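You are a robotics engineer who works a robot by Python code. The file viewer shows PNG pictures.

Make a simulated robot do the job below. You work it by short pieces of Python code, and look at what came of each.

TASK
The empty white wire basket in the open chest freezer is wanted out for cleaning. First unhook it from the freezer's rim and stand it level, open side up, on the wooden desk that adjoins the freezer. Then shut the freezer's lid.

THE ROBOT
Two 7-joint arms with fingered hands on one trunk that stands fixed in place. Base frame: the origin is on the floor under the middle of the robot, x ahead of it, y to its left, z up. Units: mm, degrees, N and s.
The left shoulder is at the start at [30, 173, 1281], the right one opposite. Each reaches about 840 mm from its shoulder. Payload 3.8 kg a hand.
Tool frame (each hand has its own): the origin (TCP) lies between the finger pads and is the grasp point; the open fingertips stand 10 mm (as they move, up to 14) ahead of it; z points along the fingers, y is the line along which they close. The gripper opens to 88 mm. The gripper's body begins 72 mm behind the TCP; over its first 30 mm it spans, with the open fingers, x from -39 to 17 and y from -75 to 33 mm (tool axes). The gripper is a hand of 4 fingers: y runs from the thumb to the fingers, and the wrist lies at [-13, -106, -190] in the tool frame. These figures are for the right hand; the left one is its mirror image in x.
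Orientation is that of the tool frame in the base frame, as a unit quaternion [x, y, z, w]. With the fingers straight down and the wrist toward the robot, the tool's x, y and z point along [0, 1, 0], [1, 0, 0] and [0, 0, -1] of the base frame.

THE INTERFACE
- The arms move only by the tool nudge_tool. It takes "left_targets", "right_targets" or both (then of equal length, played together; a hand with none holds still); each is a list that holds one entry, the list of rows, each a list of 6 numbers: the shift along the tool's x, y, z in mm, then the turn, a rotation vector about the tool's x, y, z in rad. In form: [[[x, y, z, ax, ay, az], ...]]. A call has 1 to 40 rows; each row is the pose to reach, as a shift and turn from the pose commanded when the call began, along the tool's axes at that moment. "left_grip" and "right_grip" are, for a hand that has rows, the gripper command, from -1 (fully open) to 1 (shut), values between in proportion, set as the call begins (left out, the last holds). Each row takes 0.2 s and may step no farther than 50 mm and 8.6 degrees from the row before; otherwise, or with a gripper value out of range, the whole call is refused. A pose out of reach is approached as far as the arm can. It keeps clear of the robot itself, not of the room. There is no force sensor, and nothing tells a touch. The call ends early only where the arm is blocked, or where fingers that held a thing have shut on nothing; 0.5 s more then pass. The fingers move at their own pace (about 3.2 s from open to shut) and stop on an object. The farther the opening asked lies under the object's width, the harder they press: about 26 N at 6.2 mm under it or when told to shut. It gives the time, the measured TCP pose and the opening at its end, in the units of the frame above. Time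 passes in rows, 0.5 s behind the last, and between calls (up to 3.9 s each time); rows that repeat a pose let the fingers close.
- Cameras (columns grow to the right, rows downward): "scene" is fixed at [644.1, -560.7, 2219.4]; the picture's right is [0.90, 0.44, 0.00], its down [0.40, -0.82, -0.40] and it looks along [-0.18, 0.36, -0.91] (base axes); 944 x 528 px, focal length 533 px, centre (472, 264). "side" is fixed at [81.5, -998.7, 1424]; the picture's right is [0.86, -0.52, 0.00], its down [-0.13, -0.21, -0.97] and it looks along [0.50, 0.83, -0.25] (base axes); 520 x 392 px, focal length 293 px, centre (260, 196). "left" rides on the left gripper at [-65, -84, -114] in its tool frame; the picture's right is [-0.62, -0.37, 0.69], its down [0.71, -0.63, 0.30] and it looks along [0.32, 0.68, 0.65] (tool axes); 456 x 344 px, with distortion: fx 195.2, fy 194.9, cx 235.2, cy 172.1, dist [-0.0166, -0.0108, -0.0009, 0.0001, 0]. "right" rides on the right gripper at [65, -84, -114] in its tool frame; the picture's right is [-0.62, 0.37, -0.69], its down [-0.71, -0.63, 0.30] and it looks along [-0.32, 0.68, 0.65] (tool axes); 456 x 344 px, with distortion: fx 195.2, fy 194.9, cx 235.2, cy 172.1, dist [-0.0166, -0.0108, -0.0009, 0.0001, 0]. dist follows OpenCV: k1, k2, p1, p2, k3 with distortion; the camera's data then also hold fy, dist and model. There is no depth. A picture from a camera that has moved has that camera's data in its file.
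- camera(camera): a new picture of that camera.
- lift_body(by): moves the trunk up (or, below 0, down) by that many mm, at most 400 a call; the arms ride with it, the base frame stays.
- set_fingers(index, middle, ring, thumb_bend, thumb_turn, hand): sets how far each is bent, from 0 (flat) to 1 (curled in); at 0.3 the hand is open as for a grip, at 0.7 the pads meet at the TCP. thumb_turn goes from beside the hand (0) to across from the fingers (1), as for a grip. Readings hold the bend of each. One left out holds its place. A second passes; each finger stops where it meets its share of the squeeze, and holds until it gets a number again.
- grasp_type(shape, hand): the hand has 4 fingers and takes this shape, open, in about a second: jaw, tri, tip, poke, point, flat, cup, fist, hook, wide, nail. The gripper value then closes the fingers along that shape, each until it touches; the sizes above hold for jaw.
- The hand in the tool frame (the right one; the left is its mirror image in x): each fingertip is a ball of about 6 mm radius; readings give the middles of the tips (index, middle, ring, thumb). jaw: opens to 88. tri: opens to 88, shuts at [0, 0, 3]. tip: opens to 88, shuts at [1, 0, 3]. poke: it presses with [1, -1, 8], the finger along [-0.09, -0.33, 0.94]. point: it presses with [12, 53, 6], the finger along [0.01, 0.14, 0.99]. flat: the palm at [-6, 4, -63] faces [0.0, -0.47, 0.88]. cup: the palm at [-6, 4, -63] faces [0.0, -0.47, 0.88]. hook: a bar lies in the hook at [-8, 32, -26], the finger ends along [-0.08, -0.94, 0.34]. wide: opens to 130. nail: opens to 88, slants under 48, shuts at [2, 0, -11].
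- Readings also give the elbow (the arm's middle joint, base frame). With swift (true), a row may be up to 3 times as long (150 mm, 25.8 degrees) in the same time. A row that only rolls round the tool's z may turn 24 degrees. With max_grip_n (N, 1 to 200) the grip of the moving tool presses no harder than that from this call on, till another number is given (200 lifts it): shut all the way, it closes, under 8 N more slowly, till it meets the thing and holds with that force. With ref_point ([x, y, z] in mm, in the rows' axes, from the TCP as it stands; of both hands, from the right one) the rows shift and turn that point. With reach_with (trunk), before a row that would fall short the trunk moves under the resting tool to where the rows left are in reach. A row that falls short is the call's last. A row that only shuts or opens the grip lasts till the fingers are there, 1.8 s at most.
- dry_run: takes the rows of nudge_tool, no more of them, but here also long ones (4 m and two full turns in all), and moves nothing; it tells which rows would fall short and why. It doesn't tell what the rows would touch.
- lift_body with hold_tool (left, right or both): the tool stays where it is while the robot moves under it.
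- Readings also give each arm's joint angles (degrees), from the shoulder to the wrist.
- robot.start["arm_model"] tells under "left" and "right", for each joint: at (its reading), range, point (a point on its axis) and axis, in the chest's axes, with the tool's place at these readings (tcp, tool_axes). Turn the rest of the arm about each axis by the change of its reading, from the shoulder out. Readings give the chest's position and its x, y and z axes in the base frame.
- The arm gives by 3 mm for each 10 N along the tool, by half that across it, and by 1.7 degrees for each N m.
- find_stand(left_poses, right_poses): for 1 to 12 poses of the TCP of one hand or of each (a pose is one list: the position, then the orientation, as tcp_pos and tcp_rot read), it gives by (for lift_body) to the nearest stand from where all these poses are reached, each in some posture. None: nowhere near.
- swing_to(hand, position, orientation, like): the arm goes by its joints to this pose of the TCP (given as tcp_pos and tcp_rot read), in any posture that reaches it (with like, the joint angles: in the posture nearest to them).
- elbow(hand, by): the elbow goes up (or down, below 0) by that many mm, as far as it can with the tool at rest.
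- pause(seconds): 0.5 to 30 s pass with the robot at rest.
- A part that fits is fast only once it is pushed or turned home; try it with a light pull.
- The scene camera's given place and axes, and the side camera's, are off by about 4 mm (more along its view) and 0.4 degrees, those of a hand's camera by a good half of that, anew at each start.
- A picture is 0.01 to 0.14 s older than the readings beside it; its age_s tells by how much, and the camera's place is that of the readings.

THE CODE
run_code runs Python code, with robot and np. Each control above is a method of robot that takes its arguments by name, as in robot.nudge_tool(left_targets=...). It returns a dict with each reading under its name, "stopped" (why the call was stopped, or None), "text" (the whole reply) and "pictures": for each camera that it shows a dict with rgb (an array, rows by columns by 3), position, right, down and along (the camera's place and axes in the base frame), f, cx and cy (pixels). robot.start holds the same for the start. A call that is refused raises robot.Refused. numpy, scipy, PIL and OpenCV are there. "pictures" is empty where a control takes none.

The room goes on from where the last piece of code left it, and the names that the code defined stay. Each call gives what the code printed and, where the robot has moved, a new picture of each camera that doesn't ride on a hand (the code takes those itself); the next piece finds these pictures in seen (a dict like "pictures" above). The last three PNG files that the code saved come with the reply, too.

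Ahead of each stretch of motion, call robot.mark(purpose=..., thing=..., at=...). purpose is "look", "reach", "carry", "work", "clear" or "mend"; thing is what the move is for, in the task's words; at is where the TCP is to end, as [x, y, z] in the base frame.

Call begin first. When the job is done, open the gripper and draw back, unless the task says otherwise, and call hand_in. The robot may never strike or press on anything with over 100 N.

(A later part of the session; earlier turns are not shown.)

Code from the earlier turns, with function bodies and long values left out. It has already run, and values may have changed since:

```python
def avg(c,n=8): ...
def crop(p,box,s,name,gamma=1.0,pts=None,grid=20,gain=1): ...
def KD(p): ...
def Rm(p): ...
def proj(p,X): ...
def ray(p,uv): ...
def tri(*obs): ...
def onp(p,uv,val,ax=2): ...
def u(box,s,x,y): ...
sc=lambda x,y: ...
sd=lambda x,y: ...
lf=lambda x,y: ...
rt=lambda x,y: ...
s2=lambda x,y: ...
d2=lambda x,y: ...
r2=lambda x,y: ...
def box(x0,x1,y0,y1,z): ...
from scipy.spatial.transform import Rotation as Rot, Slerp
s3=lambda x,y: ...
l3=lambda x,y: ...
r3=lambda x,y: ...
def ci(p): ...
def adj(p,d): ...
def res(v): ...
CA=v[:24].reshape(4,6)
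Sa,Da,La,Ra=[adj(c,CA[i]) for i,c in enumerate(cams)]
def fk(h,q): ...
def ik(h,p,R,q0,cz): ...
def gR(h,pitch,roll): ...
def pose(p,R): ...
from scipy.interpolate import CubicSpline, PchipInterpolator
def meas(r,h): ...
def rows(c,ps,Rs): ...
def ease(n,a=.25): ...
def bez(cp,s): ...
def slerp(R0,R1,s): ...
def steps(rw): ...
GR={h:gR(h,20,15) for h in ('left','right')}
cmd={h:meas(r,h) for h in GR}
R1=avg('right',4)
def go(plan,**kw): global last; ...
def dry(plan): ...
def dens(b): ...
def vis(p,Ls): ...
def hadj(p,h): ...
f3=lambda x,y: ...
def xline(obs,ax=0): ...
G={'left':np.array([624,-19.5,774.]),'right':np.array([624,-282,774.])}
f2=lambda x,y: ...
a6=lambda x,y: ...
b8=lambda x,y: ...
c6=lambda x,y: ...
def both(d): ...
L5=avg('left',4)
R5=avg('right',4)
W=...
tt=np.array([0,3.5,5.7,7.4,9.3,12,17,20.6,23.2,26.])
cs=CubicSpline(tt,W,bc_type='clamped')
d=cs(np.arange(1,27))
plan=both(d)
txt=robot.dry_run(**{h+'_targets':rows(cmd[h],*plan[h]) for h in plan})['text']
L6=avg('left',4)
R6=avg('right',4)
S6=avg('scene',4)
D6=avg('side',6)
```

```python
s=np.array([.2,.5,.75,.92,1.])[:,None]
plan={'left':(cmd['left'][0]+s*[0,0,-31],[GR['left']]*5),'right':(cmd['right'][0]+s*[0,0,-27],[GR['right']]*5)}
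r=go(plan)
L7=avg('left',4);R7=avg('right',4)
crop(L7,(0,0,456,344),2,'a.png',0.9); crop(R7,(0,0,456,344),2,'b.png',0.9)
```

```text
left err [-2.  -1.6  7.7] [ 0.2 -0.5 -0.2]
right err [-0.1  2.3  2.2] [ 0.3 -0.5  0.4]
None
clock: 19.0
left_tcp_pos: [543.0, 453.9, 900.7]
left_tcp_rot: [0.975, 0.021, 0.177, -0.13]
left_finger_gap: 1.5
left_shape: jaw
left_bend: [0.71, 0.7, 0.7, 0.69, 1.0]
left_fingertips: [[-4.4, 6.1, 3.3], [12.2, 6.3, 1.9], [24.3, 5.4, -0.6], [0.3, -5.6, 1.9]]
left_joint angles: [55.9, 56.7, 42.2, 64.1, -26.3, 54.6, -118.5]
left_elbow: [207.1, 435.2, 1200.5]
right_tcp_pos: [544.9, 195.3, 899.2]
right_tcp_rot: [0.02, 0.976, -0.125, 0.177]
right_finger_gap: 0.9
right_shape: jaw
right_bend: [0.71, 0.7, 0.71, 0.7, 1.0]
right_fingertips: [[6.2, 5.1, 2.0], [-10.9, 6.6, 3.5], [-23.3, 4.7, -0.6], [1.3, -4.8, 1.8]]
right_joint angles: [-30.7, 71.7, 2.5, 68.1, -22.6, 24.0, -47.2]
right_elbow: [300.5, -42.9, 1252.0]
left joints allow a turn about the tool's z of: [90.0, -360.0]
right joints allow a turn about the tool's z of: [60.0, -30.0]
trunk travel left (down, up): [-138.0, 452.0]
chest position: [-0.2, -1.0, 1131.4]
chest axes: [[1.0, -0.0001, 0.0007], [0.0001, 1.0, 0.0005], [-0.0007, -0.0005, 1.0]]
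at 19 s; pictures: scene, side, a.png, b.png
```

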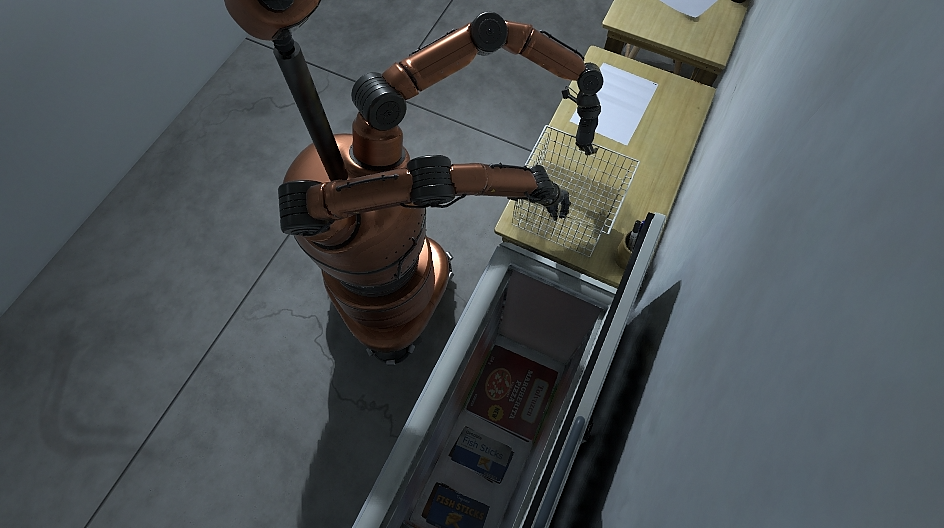

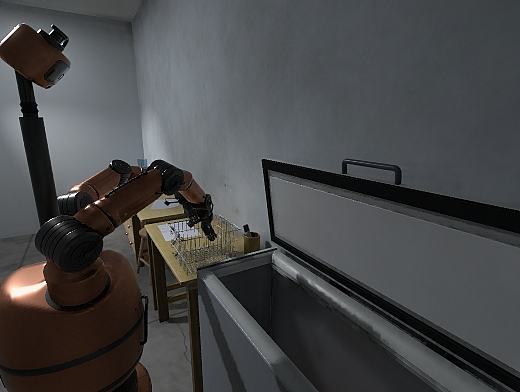

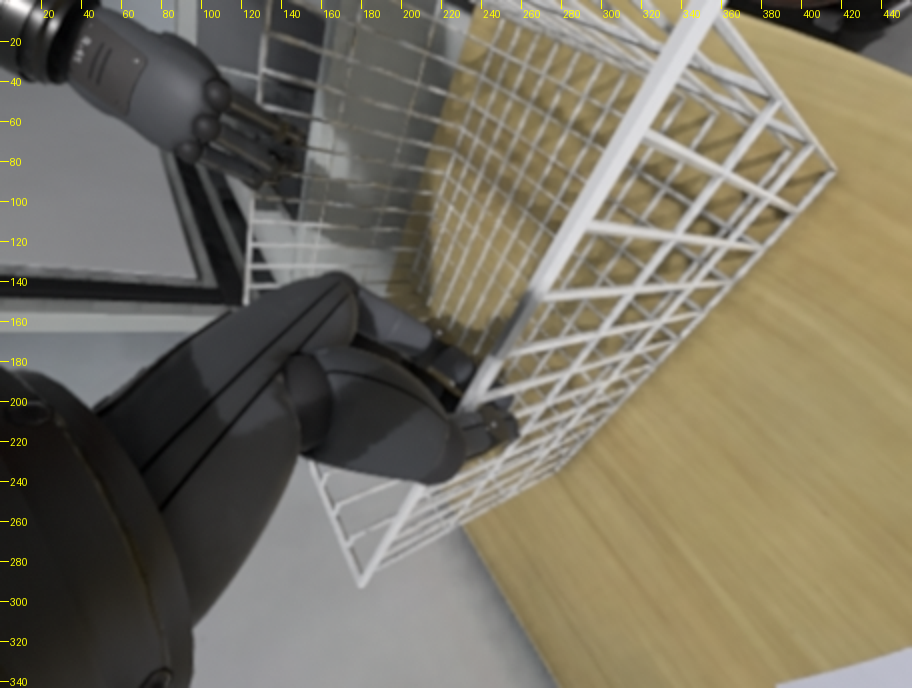

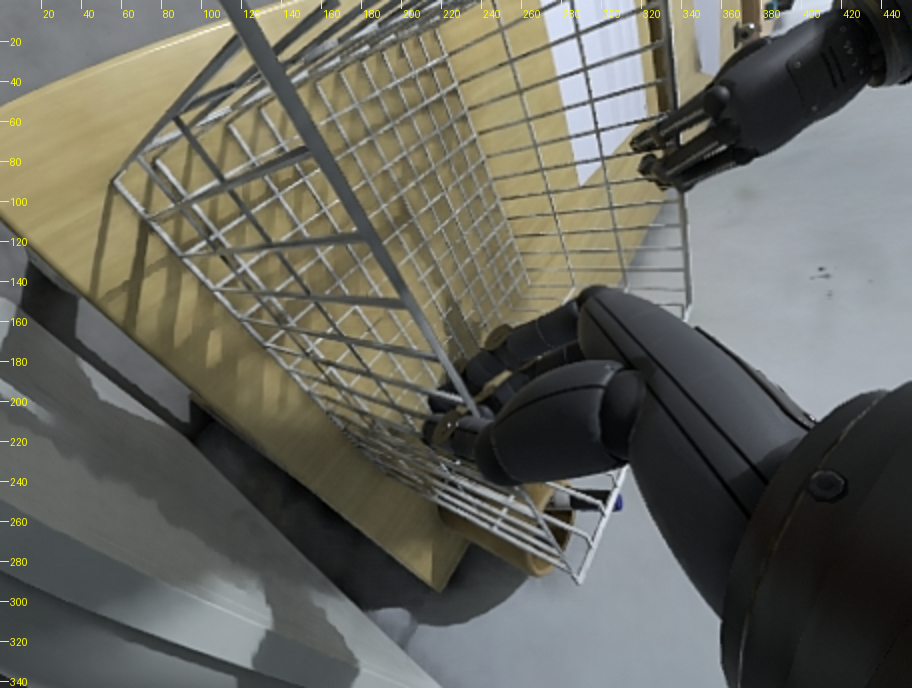

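```python
robot.mark(purpose='clear',thing='white wire basket',at=[545,455,1030])
s=np.array([.6,1,1,1,1,1,1.])[:,None]
plan={'left':(cmd['left'][0]+s*[0,0,6.5],[GR['left']]*7),'right':(cmd['right'][0]+s*[0,0,2.5],[GR['right']]*7)}
r=go(plan,left_grip=0.0,right_grip=0.0)
L8=avg('left',4);R8=avg('right',4)
crop(L8,(0,0,456,344),2,'a.png',0.9); crop(R8,(0,0,456,344),2,'b.png',0.9)
crop(R1,(100,60,330,280),5,'c.png',0.7)
def lR(phi):
    a=np.radians(phi); z=np.array([np.sin(a),0,-np.cos(a)]); y=np.array([np.cos(a),0,np.sin(a)]); return np.array([np.cross(y,z),y,z]).T
H=np.array([832.,0,864.]); bar0=np.array([754,-425,1312.])
def barp(dth): return H+Rot.from_euler('y',-dth,degrees=True).apply(bar0-H)
print(barp(81.2))
for cz in (1220,1260,1300):
  for p0,p1 in ((40,70),(45,75),(50,80)):
    q=np.array([30,50,18,60,-10,37,-30.]); out=[]
    for f in (0,.33,.66,1):
        R_=lR(p0+(p1-p0)*f); q,e=ik('right',barp(81.2*f)+R_[:,2]*6,R_,q,cz); out.append((q.round(0).astype(int).tolist(),round(float(e),1)))
    print(cz,p0,p1,out[0],out[-1],(fk('right',q)[2][3]+[0,0,cz]).round(0))
for p0,p1 in ((40,70),(45,70),(45,80),(50,70),(55,70)):
    print(p0,p1,robot.find_stand(right_poses=[pose(barp(81.2*f)+lR(p0+(p1-p0)*f)[:,2]*6,lR(p0+(p1-p0)*f)) for f in (0,.33,.66,1)])['text'])
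```

```text
left err [-1.4 -1.1  2. ] [0.3 0.  0.1]
right err [ 1.4  0.3 -2.8] [-0.2 -0.2 -0. ]
None
clock: 20.5
left_tcp_pos: [543.6, 454.4, 901.5]
left_tcp_rot: [0.976, 0.023, 0.172, -0.131]
left_finger_gap: 43.8
left_shape: jaw
left_bend: [0.5, 0.5, 0.5, 0.5, 1.0]
left_fingertips: [[-3.8, 28.1, 2.2], [8.2, 28.1, 3.0], [23.3, 29.0, -0.6], [1.2, -28.8, 2.8]]
left_joint angles: [55.8, 56.3, 41.9, 64.4, -26.4, 54.6, -117.8]
left_elbow: [209.1, 433.1, 1201.9]
right_tcp_pos: [546.4, 193.3, 896.7]
right_tcp_rot: [0.023, 0.976, -0.13, 0.174]
right_finger_gap: 42.9
right_shape: jaw
right_bend: [0.5, 0.5, 0.5, 0.52, 1.0]
right_fingertips: [[5.5, 28.0, 2.6], [-9.9, 27.9, 2.4], [-22.3, 28.0, -0.1], [0.2, -29.2, 1.5]]
right_joint angles: [-30.9, 71.8, 2.1, 68.0, -22.5, 24.3, -46.7]
right_elbow: [304.8, -42.3, 1249.7]
left joints allow a turn about the tool's z of: [90.0, -360.0]
right joints allow a turn about the tool's z of: [60.0, -30.0]
trunk travel left (down, up): [-138.0, 452.0]
chest position: [-0.3, -0.3, 1130.8]
chest axes: [[1.0, 0.0, -0.0003], [0.0, 1.0, -0.0002], [0.0003, 0.0002, 1.0]]
[ 377.34078988 -425.          855.4558409 ]
1220 40 70 ([31, 51, 33, 37, -6, 20, -40], 0.0) ([101, 95, 39, 87, -110, -69, -10], 0.0) [  -8. -453. 1061.]
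1220 45 75 ([37, 51, 44, 44, -9, 12, -44], 0.0) ([100, 98, 39, 82, -113, -74, -8], 0.0) [-1.000e+00 -4.450e+02  1.045e+03]
1220 50 80 ([42, 54, 56, 49, -15, 6, -47], 0.0) ([98, 101, 40, 76, -115, -79, -6], 0.0) [   7. -434. 1029.]
1260 40 70 ([35, 52, 39, 44, -8, 13, -42], 0.0) ([96, 99, 35, 76, -110, -74, -7], 0.0) [  15. -440. 1077.]
1260 45 75 ([41, 54, 50, 50, -14, 7, -45], 0.0) ([95, 103, 36, 70, -113, -79, -5], 0.0) [  22. -428. 1060.]
1260 50 80 ([46, 58, 60, 53, -22, 2, -46], 0.0) ([94, 107, 38, 63, -115, -85, -2], 0.0) [  30. -414. 1043.]
1300 40 70 ([39, 55, 44, 49, -12, 9, -44], 0.0) ([92, 106, 33, 63, -109, -79, -3], 0.0) [  38. -419. 1088.]
1300 45 75 ([45, 58, 54, 53, -19, 3, -45], 0.0) ([91, 110, 35, 55, -112, -84, 1], 0.1) [  46. -402. 1070.]
1300 50 80 ([49, 63, 64, 56, -28, -1, -45], 0.0) ([89, 115, 38, 46, -115, -90, 5], 0.1) [  59. -380. 1052.]
40 70 by: 200.0
45 70 by: 200.0
45 80 by: None
50 70 by: 100.0
55 70 by: 100.0
at 21 s; pictures: scene, side, a.png, b.png, c.png
```

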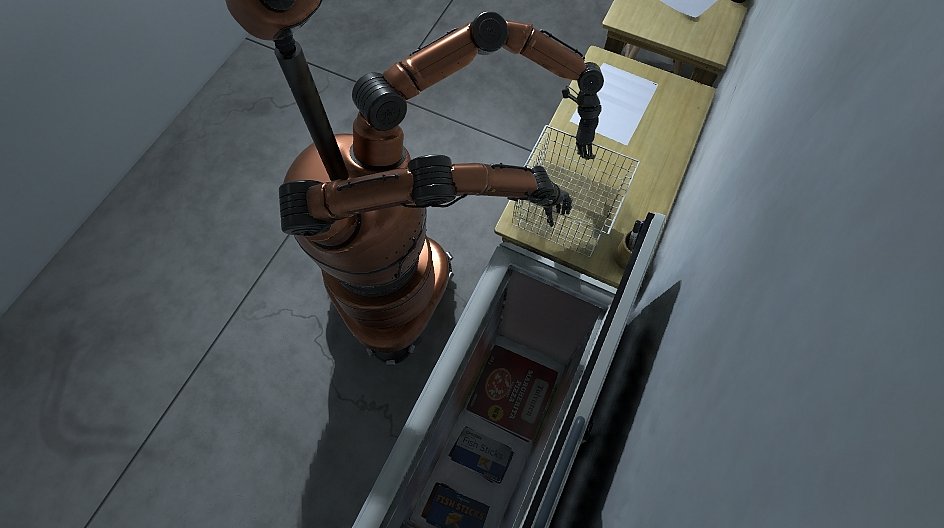

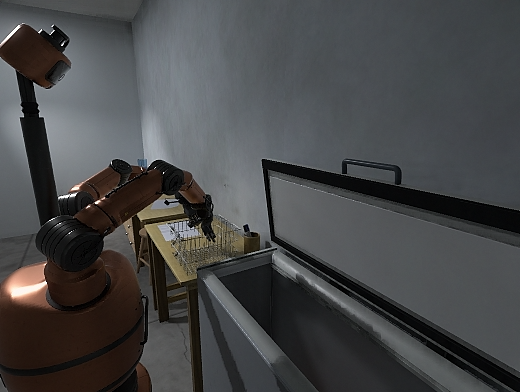

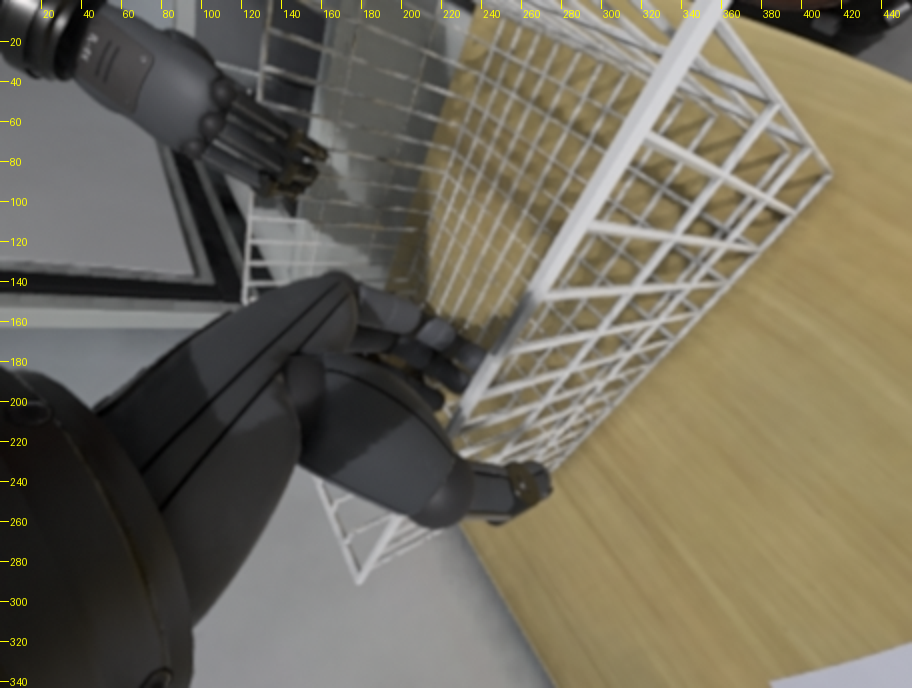

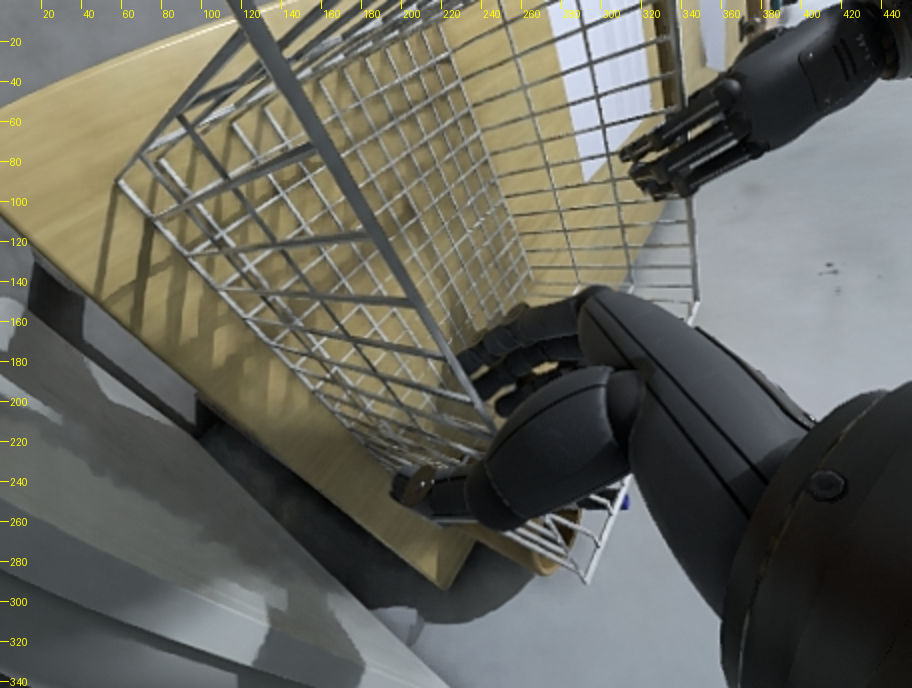

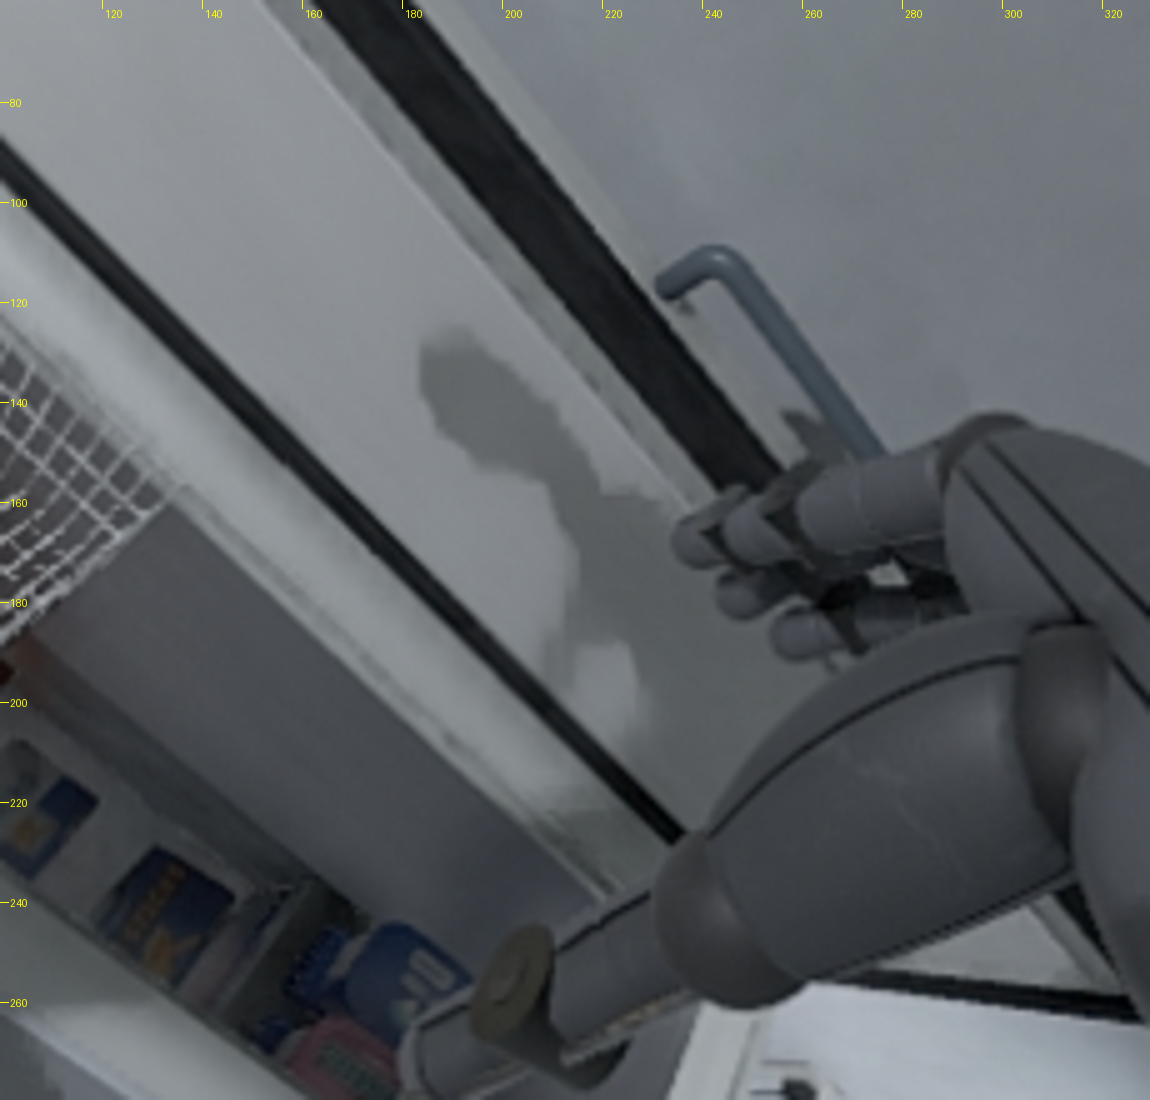

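```python
pre={h:meas(last,h)[0] for h in G}
r=robot.lift_body(by=130); last=r; print(r['text'])
for h in G: print(meas(r,h)[0]-pre[h]); cmd[h]=meas(r,h)
r1=hadj(R1,'right'); q5=lambda x,y:(r1,u((100,60),5,x,y))
print('bar',xline([q5(765,307),q5(850,428),(Sa,s2(130,990)[1]),(Sa,s2(30,1250)[1]),(Da,d2(520,111)[1]),(Da,d2(700,136)[1]),(Ra,r2(320,240)[1]),(Ra,r2(400,345)[1])],1))
print('foot',tri(q5(668,288),(Da,d2(472,168)[1]),(Ra,r2(247,212)[1])))
for p0,p1 in ((45,60),(45,70),(50,70),(45,75)):
    ps=[np.array([560,-100,1250.]),bar0-lR(p0)[:,2]*70]; Rs=[slerp(cmd['right'][1],lR(p0),[.5])[0],lR(p0)]
    for f in np.linspace(0,1,12):
        R_=lR(p0+(p1-p0)*f); ps.append(barp(82*f)+R_[:,2]*6); Rs.append(R_)
    ps.append(ps[-1]+[-45,0,20]); Rs.append(Rs[-1])
    print(p0,p1); dry({'right':(ps,Rs)})
```

```text
clock: 22.7
left_tcp_pos: [544.1, 455.8, 1031.6]
left_tcp_rot: [0.976, 0.023, 0.172, -0.131]
left_finger_gap: 43.8
left_shape: jaw
left_bend: [0.5, 0.5, 0.5, 0.5, 1.0]
left_fingertips: [[-3.8, 28.1, 2.2], [8.2, 28.1, 3.0], [23.3, 29.0, -0.6], [1.2, -28.8, 2.8]]
left_joint angles: [56.3, 56.6, 43.1, 64.4, -27.5, 54.9, -117.3]
left_elbow: [206.6, 435.0, 1330.1]
right_tcp_pos: [545.3, 194.2, 1025.7]
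right_tcp_rot: [0.024, 0.976, -0.13, 0.172]
right_finger_gap: 42.9
right_shape: jaw
right_bend: [0.5, 0.5, 0.5, 0.52, 1.0]
right_fingertips: [[5.5, 28.0, 2.6], [-9.9, 27.9, 2.4], [-22.8, 29.1, -0.5], [0.2, -29.2, 1.5]]
right_joint angles: [-31.7, 71.8, 0.7, 68.0, -19.7, 24.0, -48.6]
right_elbow: [299.3, -38.8, 1379.9]
trunk travel left (down, up): [-268.0, 322.0]
chest position: [0.8, 0.1, 1259.4]
chest axes: [[1.0, 0.0, -0.0005], [0.0, 1.0, -0.0003], [0.0005, 0.0003, 1.0]]
[  0.5   1.4 130.1]
[ -1.1   0.9 129. ]
bar (array([ 751.5, 1314. ]), array([ 1.3, -0.6,  0.4,  1.6,  0.6,  1.2,  0.7, -4.5]))
foot (array([ 759.3, -375. , 1275.3]), [0.7, 1.2, 1.8])
45 60
right 15 (np.float64(372.7), np.float64(48.3))
every row is in reach
right fingertips at the last pose, as now bent (base frame): [[357.0, -421.0, 891.0], [357.0, -436.0, 891.0], [355.0, -449.0, 893.0], [327.0, -426.0, 842.0]]
45 70
right 15 (np.float64(372.7), np.float64(48.3))
every row is in reach
right fingertips at the last pose, as now bent (base frame): [[353.0, -421.0, 894.0], [353.0, -436.0, 894.0], [351.0, -449.0, 896.0], [333.0, -426.0, 841.0]]
50 70
right 15 (np.float64(370.2), np.float64(49.2))
every row is in reach
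right fingertips at the last pose, as now bent (base frame): [[353.0, -421.0, 894.0], [353.0, -436.0, 894.0], [351.0, -449.0, 896.0], [333.0, -426.0, 841.0]]
45 75
right 15 (np.float64(372.7), np.float64(48.3))
every row is in reach
right fingertips at the last pose, as now bent (base frame): [[351.0, -421.0, 896.0], [351.0, -436.0, 896.0], [348.0, -449.0, 897.0], [335.0, -426.0, 841.0]]
at 23 s; pictures: scene, side
```

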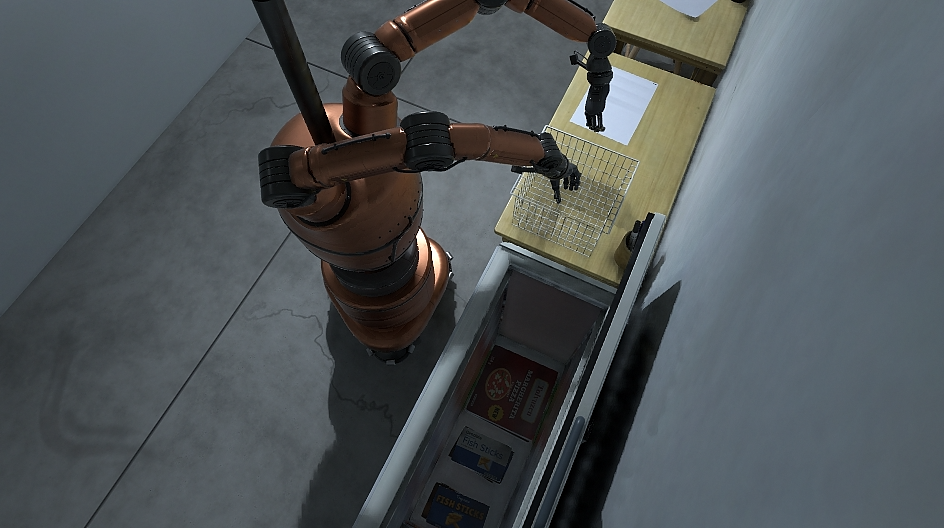

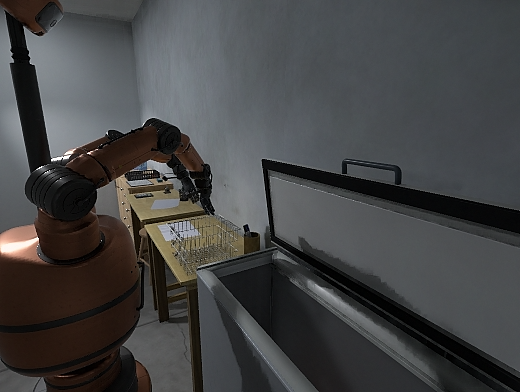

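```python
bar0=np.array([752,-425,1313.]); Rg=lR(45); pg=bar0-Rg[:,2]*55
n=23; s=ease(n,.2); p0=cmd['right'][0]
ps=bez([p0,[555,-40,1200],[625,-425,1415],pg],s); Rs=slerp(cmd['right'][1],Rg,s/.93)
sl=np.r_[ease(7,.4),np.ones(n-7)][:,None]
plan={'right':(ps,Rs),'left':(cmd['left'][0]+sl*[-80,-10,55],[cmd['left'][1]]*n)}
txt=robot.dry_run(**{h+'_targets':rows(cmd[h],*plan[h]) for h in plan})['text']; print(txt,steps(rows(cmd['right'],*plan['right'])))
assert txt.startswith('every row is in reach')
robot.mark(purpose='reach',thing="freezer's lid",at=[755,-425,1310])
r=go(plan)
R9=avg('right',4);D9=avg('side',6);S9=avg('scene',4);L9=avg('left',4)
BB=[np.array([[759.3,-375,1275],[752,-375,1313],[752,-554,1313],[759.3,-554,1275]])]
crop(hadj(R9,'right'),(0,0,456,344),3,'a.png',0.8,pts=vis(R9,BB)); crop(adj(D9,CA[1]),(300,100,440,200),8,'b.png',0.6,pts=BB); crop(L9,(0,0,456,344),2,'c.png',0.8)
```

```text
every row is in reach
left fingertips at the last pose, as now bent (base frame): [[462.0, 419.0, 1075.0], [476.0, 419.0, 1080.0], [489.0, 417.0, 1087.0], [463.0, 474.0, 1092.0]]
right fingertips at the last pose, as now bent (base frame): [[737.0, -419.0, 1371.0], [737.0, -434.0, 1371.0], [736.0, -447.0, 1374.0], [696.0, -424.0, 1332.0]] (np.float64(41.0), np.float64(5.6))
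right err [2.9 0.8 2.6] [ 0.  -0.2  0.2]
left err [-0.4  0.1  0.4] [0. 0. 0.]
None
clock: 27.7
left_tcp_pos: [463.7, 445.9, 1087.0]
left_tcp_rot: [0.976, 0.023, 0.172, -0.131]
left_finger_gap: 43.8
left_shape: jaw
left_bend: [0.5, 0.5, 0.5, 0.5, 1.0]
left_fingertips: [[-3.8, 28.1, 2.2], [8.2, 28.1, 3.0], [23.3, 29.0, -0.6], [1.2, -28.8, 2.8]]
left_joint angles: [69.9, 40.2, 48.6, 88.3, -22.2, 49.2, -117.4]
left_elbow: [131.2, 442.8, 1409.2]
right_tcp_pos: [716.0, -424.2, 1354.5]
right_tcp_rot: [0.652, 0.654, 0.272, 0.271]
right_finger_gap: 42.9
right_shape: jaw
right_bend: [0.5, 0.5, 0.5, 0.52, 1.0]
right_fingertips: [[5.5, 28.0, 2.6], [-9.9, 27.9, 2.4], [-22.8, 29.1, -0.5], [0.2, -29.2, 1.5]]
right_joint angles: [49.3, 44.5, 55.2, 63.1, -38.6, 5.5, -16.9]
right_elbow: [206.9, -401.2, 1408.5]
left joints allow a turn about the tool's z of: [110.0, -360.0]
right joints allow a turn about the tool's z of: [10.0, -40.0]
trunk travel left (down, up): [-268.0, 322.0]
chest position: [0.5, -0.3, 1259.5]
chest axes: [[1.0, 0.0, -0.0003], [0.0, 1.0, 0.0], [0.0003, 0.0, 1.0]]
at 28 s; pictures: scene, side, a.png, b.png, c.png
```

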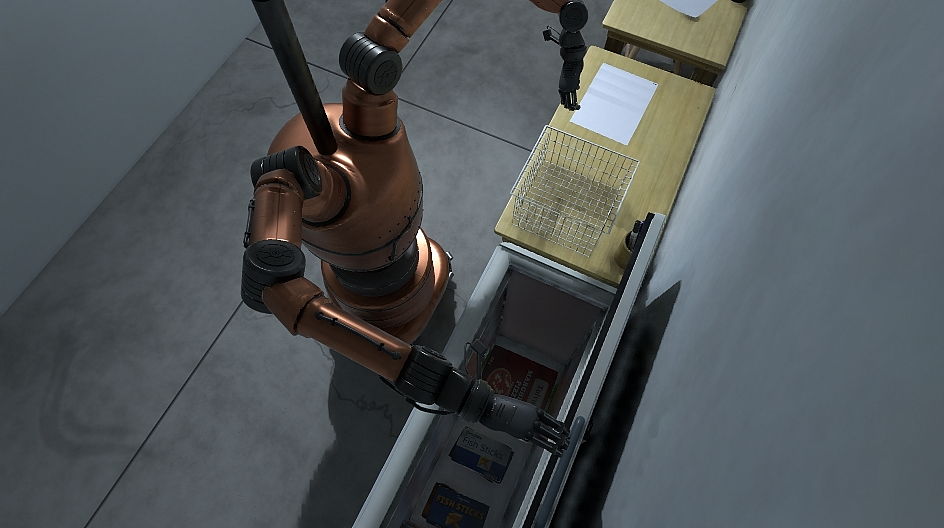

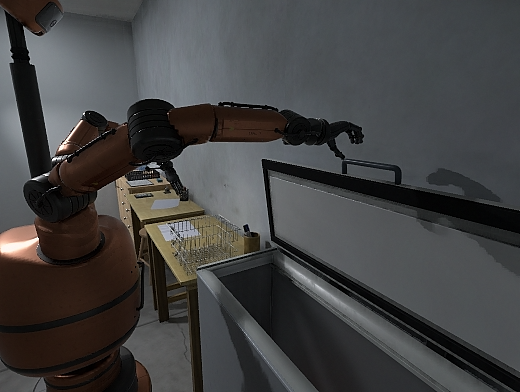

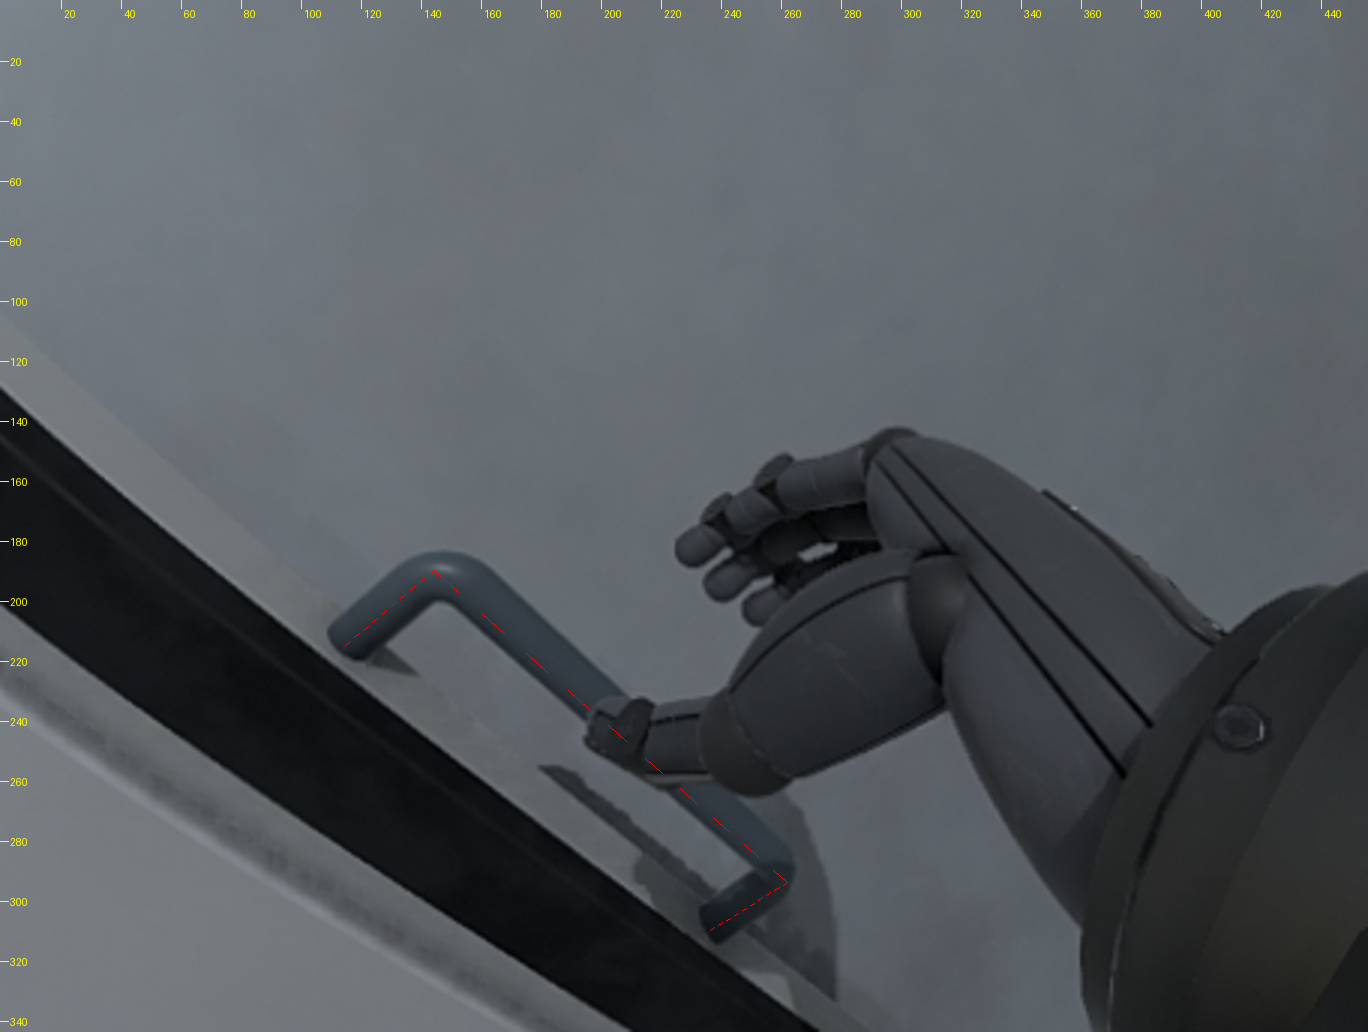

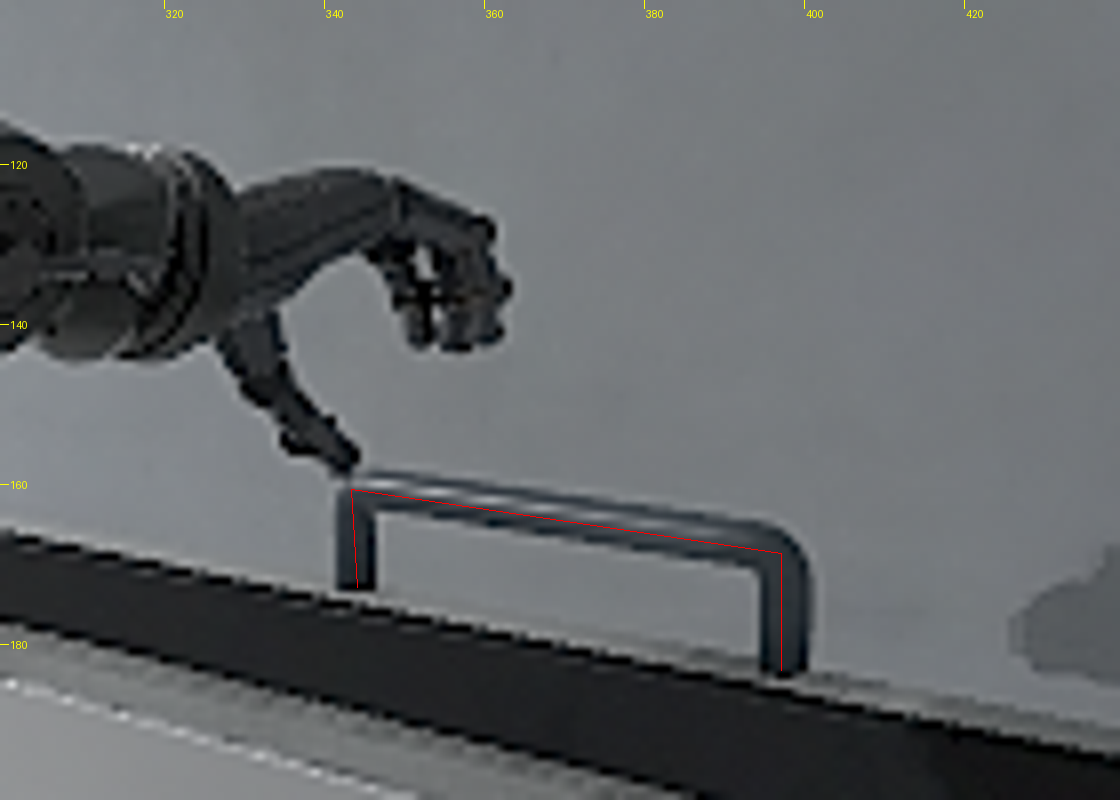

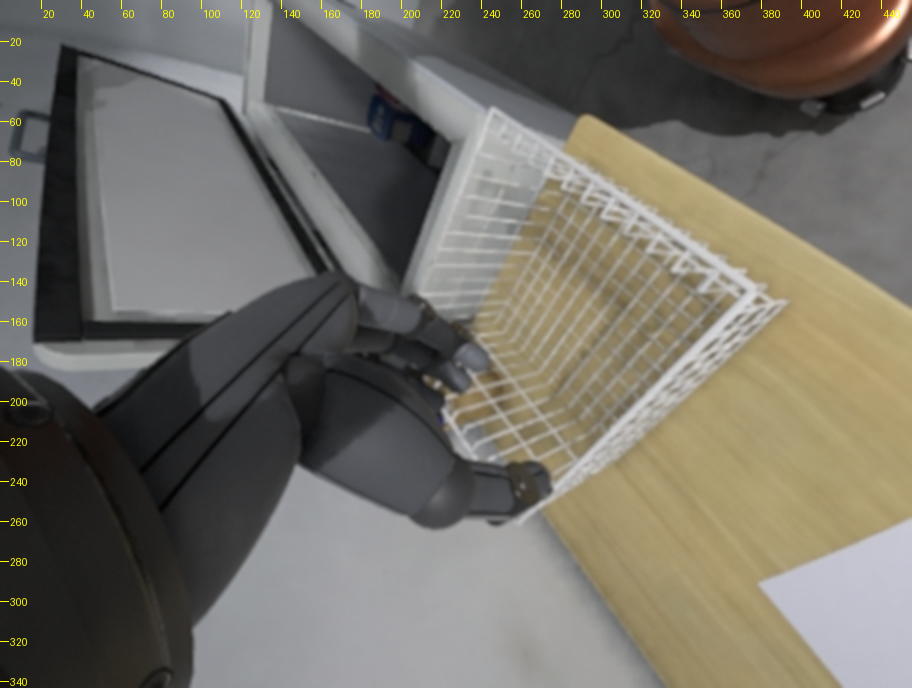

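```python
r9=hadj(R9,'right')
b=xline([(r9,f3(500,618)),(r9,f3(590,697)),(r9,f3(730,825)),q5(765,307),q5(850,428),(Sa,s2(130,990)[1]),(Sa,s2(30,1250)[1]),(Da,d2(520,111)[1]),(Da,d2(700,136)[1])],1); print(b)
print('tips in side cam',proj(Da,[meas(last,'right')[0]+Rg@t for t in last['right_fingertips']]).round(1), u((300,100),8,342,455))
print('gasket top',xline([(r9,f3(5,440)),(r9,f3(400,745)),(Sa,s2(434,90)[1]),(Sa,s2(150,760)[1]),(Da,d2(60,95)[1])],1))
bar0=np.array([b[0][0],-425,b[0][1]])
cmd['right']=(cmd['right'][0]+[2.3,.6,2.3],cmd['right'][1])
dep=7
g=bar0+Rg[:,2]*dep
ps=list(bez([cmd['right'][0],g],ease(5,.4))); Rs=[Rg]*5
plan={'right':(list(ps),list(Rs))}
for f in ease(30,.2):
    R_=lR(45+27*f); ps.append(barp(82*f)+R_[:,2]*dep); Rs.append(R_)
txt=robot.dry_run(right_targets=rows(cmd['right'],ps,Rs))['text']; print(txt)
assert txt.startswith('every row is in reach')
r=go(plan)
R10=avg('right',4);D10=avg('side',6)
crop(R10,(100,80,340,280),5,'a.png',0.7); crop(D10,(320,120,420,200),10,'b.png',0.6)
```

```text
(array([ 752.2, 1314.9]), array([ 0.6,  1. ,  0.1,  0.2, -1.7, -0.4,  0.7, -0.5,  0.2]))
tips in side cam [[352.9 141.7]
 [357.2 142. ]
 [360.8 141.2]
 [342.9 156.9]] (342.25, 156.375)
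gasket top (array([ 730.5, 1276.7]), array([ 0.3,  1.9,  1.6, -2.3, -1.8]))
every row is in reach
right fingertips at the last pose, as now bent (base frame): [[393.0, -421.0, 871.0], [393.0, -436.0, 871.0], [390.0, -449.0, 873.0], [374.0, -427.0, 817.0]]
right err [ 0.1  1.2 -1.1] [-0.1 -0.   0.2]
None
clock: 29.1
left_tcp_pos: [463.7, 445.9, 1087.0]
left_tcp_rot: [0.976, 0.023, 0.172, -0.131]
left_finger_gap: 43.8
left_shape: jaw
left_bend: [0.5, 0.5, 0.5, 0.5, 1.0]
left_fingertips: [[-3.8, 28.1, 2.2], [8.2, 28.1, 3.0], [23.3, 29.0, -0.6], [1.2, -28.8, 2.8]]
left_joint angles: [69.9, 40.2, 48.6, 88.3, -22.2, 49.2, -117.4]
left_elbow: [131.2, 442.8, 1409.2]
right_tcp_pos: [757.2, -423.8, 1308.9]
right_tcp_rot: [0.652, 0.655, 0.271, 0.271]
right_finger_gap: 42.9
right_shape: jaw
right_bend: [0.5, 0.5, 0.5, 0.52, 1.0]
right_fingertips: [[5.5, 28.0, 2.6], [-9.9, 27.9, 2.4], [-22.8, 29.1, -0.5], [0.2, -29.2, 1.5]]
right_joint angles: [43.7, 56.3, 57.9, 50.4, -41.7, 8.3, -23.6]
right_elbow: [252.4, -390.6, 1356.4]
right joints allow a turn about the tool's z of: [0.0, -20.0]
trunk travel left (down, up): [-268.0, 322.0]
chest position: [0.5, -0.2, 1259.5]
chest axes: [[1.0, 0.0, -0.0003], [0.0, 1.0, 0.0], [0.0003, 0.0, 1.0]]
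at 29 s; pictures: scene, side, a.png, b.png
```

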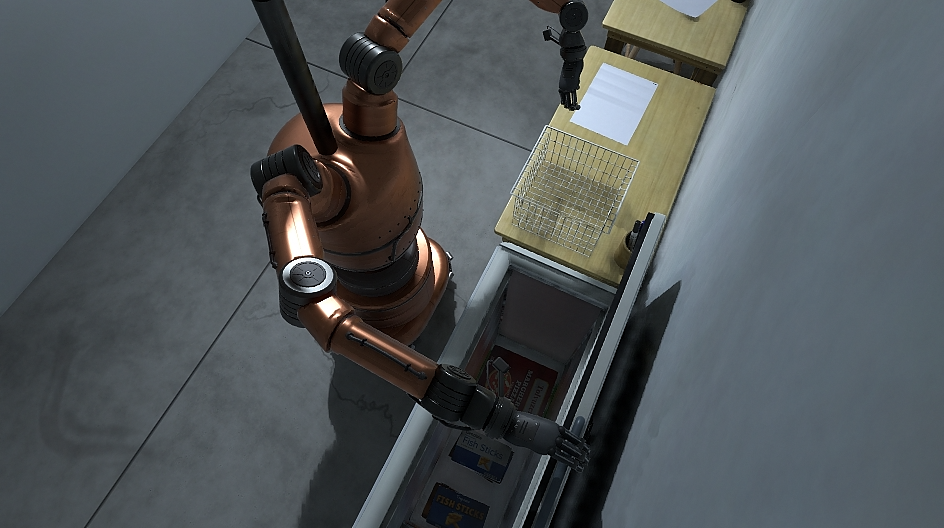

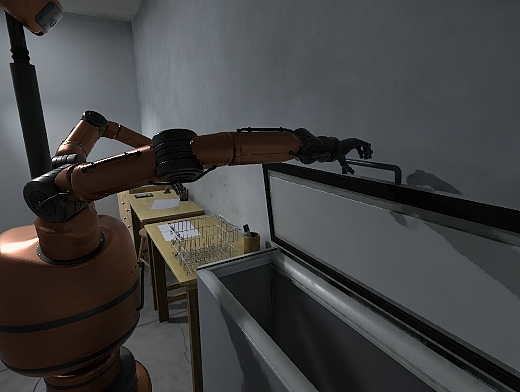

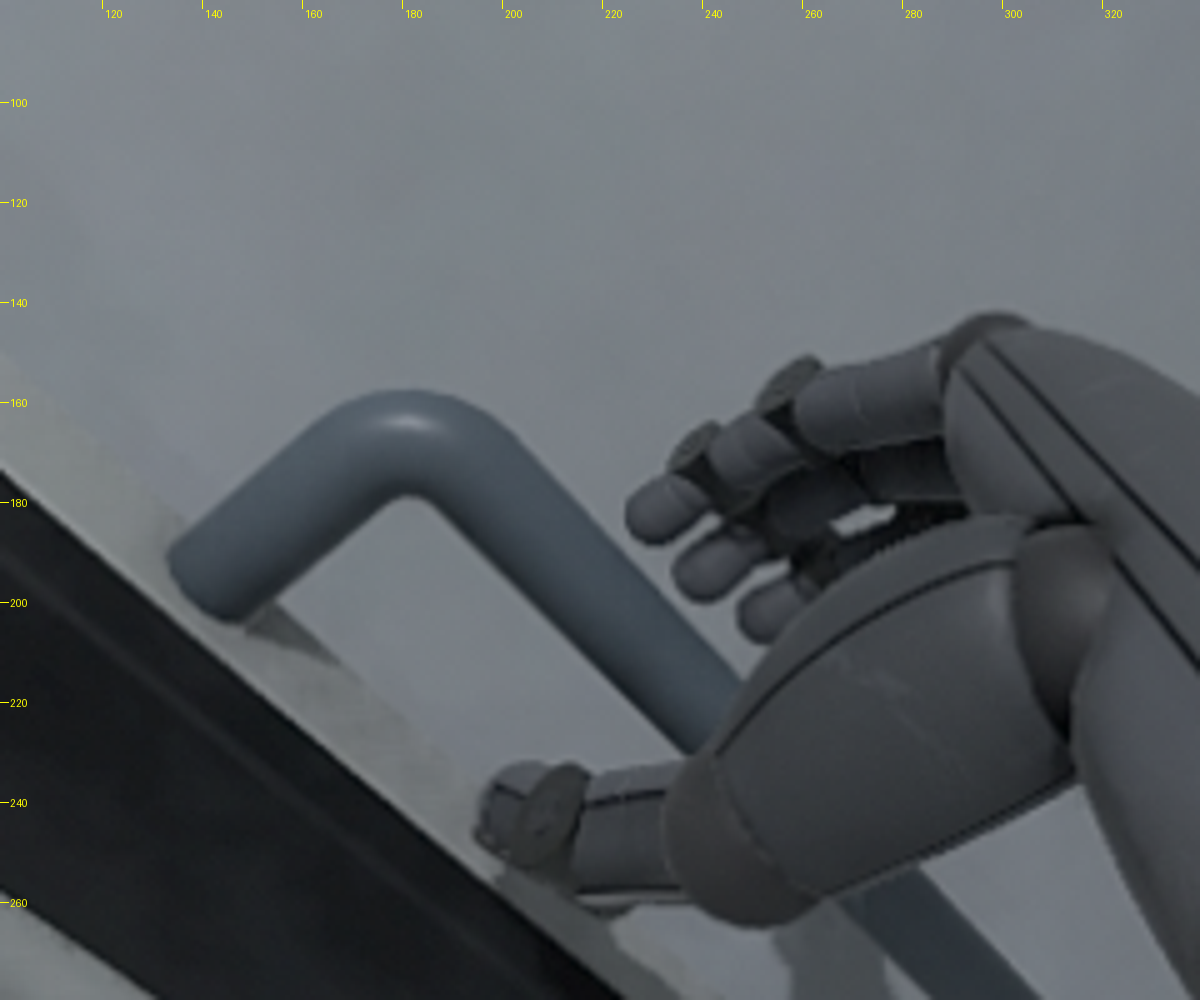

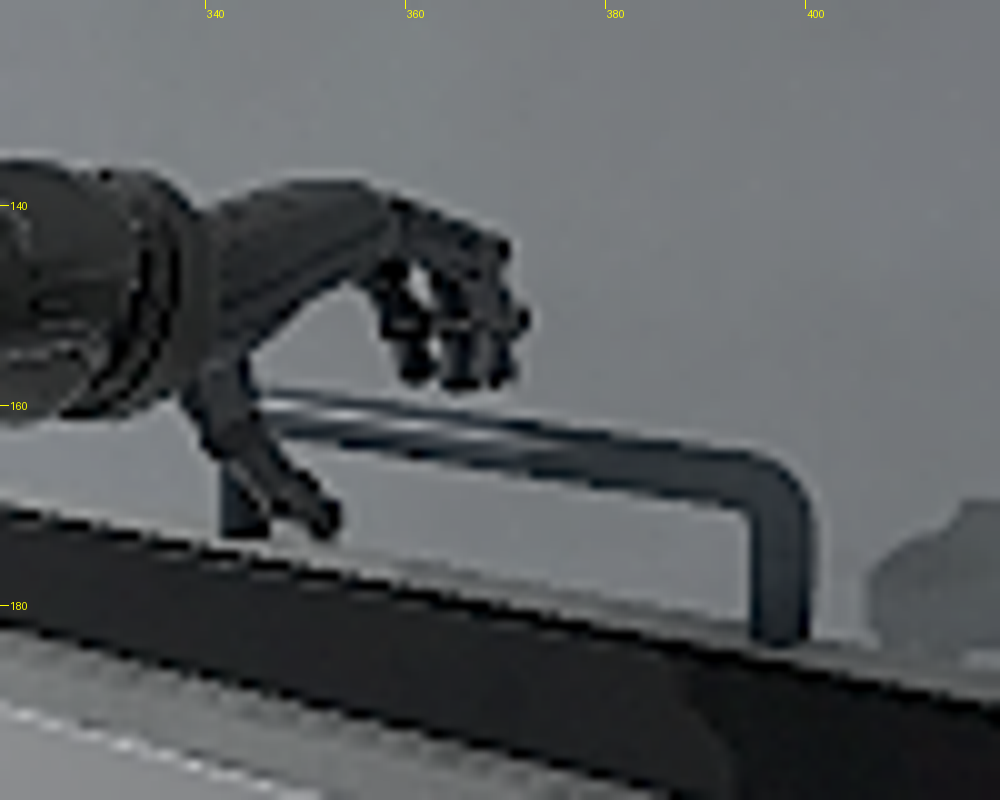

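```python
r=go({'right':([cmd['right'][0]],[cmd['right'][1]])},right_grip=1)
R11=avg('right',4);D11=avg('side',6)
crop(R11,(100,80,340,280),5,'a.png',0.7); crop(D11,(320,120,420,200),10,'b.png',0.6)
```

```text
right err [ 4.5  2.  -9. ] [-0.2  0.5  0.5]
None
clock: 31.4
left_tcp_pos: [466.6, 446.4, 1085.7]
left_tcp_rot: [0.976, 0.024, 0.171, -0.131]
left_finger_gap: 43.8
left_shape: jaw
left_bend: [0.5, 0.5, 0.5, 0.5, 1.0]
left_fingertips: [[-3.8, 28.1, 2.2], [8.2, 28.1, 3.0], [23.3, 29.0, -0.6], [1.2, -28.8, 2.8]]
left_joint angles: [69.9, 40.2, 48.6, 88.3, -22.2, 49.2, -117.4]
left_elbow: [131.6, 442.7, 1407.1]
right_tcp_pos: [761.6, -423.0, 1301.0]
right_tcp_rot: [0.651, 0.658, 0.268, 0.268]
right_finger_gap: 7.0
right_shape: jaw
right_bend: [0.71, 0.72, 0.69, 0.68, 1.0]
right_fingertips: [[1.9, 6.0, 0.9], [-9.8, 2.7, 0.7], [-23.2, 8.5, -1.3], [-0.2, -2.4, 0.2]]
right_joint angles: [43.6, 57.0, 58.0, 50.2, -41.8, 8.5, -23.9]
right_elbow: [255.1, -389.6, 1352.8]
right joints allow a turn about the tool's z of: [0.0, -20.0]
trunk travel left (down, up): [-268.0, 322.0]
chest position: [3.0, 0.2, 1260.0]
chest axes: [[1.0, 0.0003, -0.0022], [-0.0003, 1.0, 0.0003], [0.0022, -0.0003, 1.0]]
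at 31 s; pictures: scene, side, a.png, b.png
```

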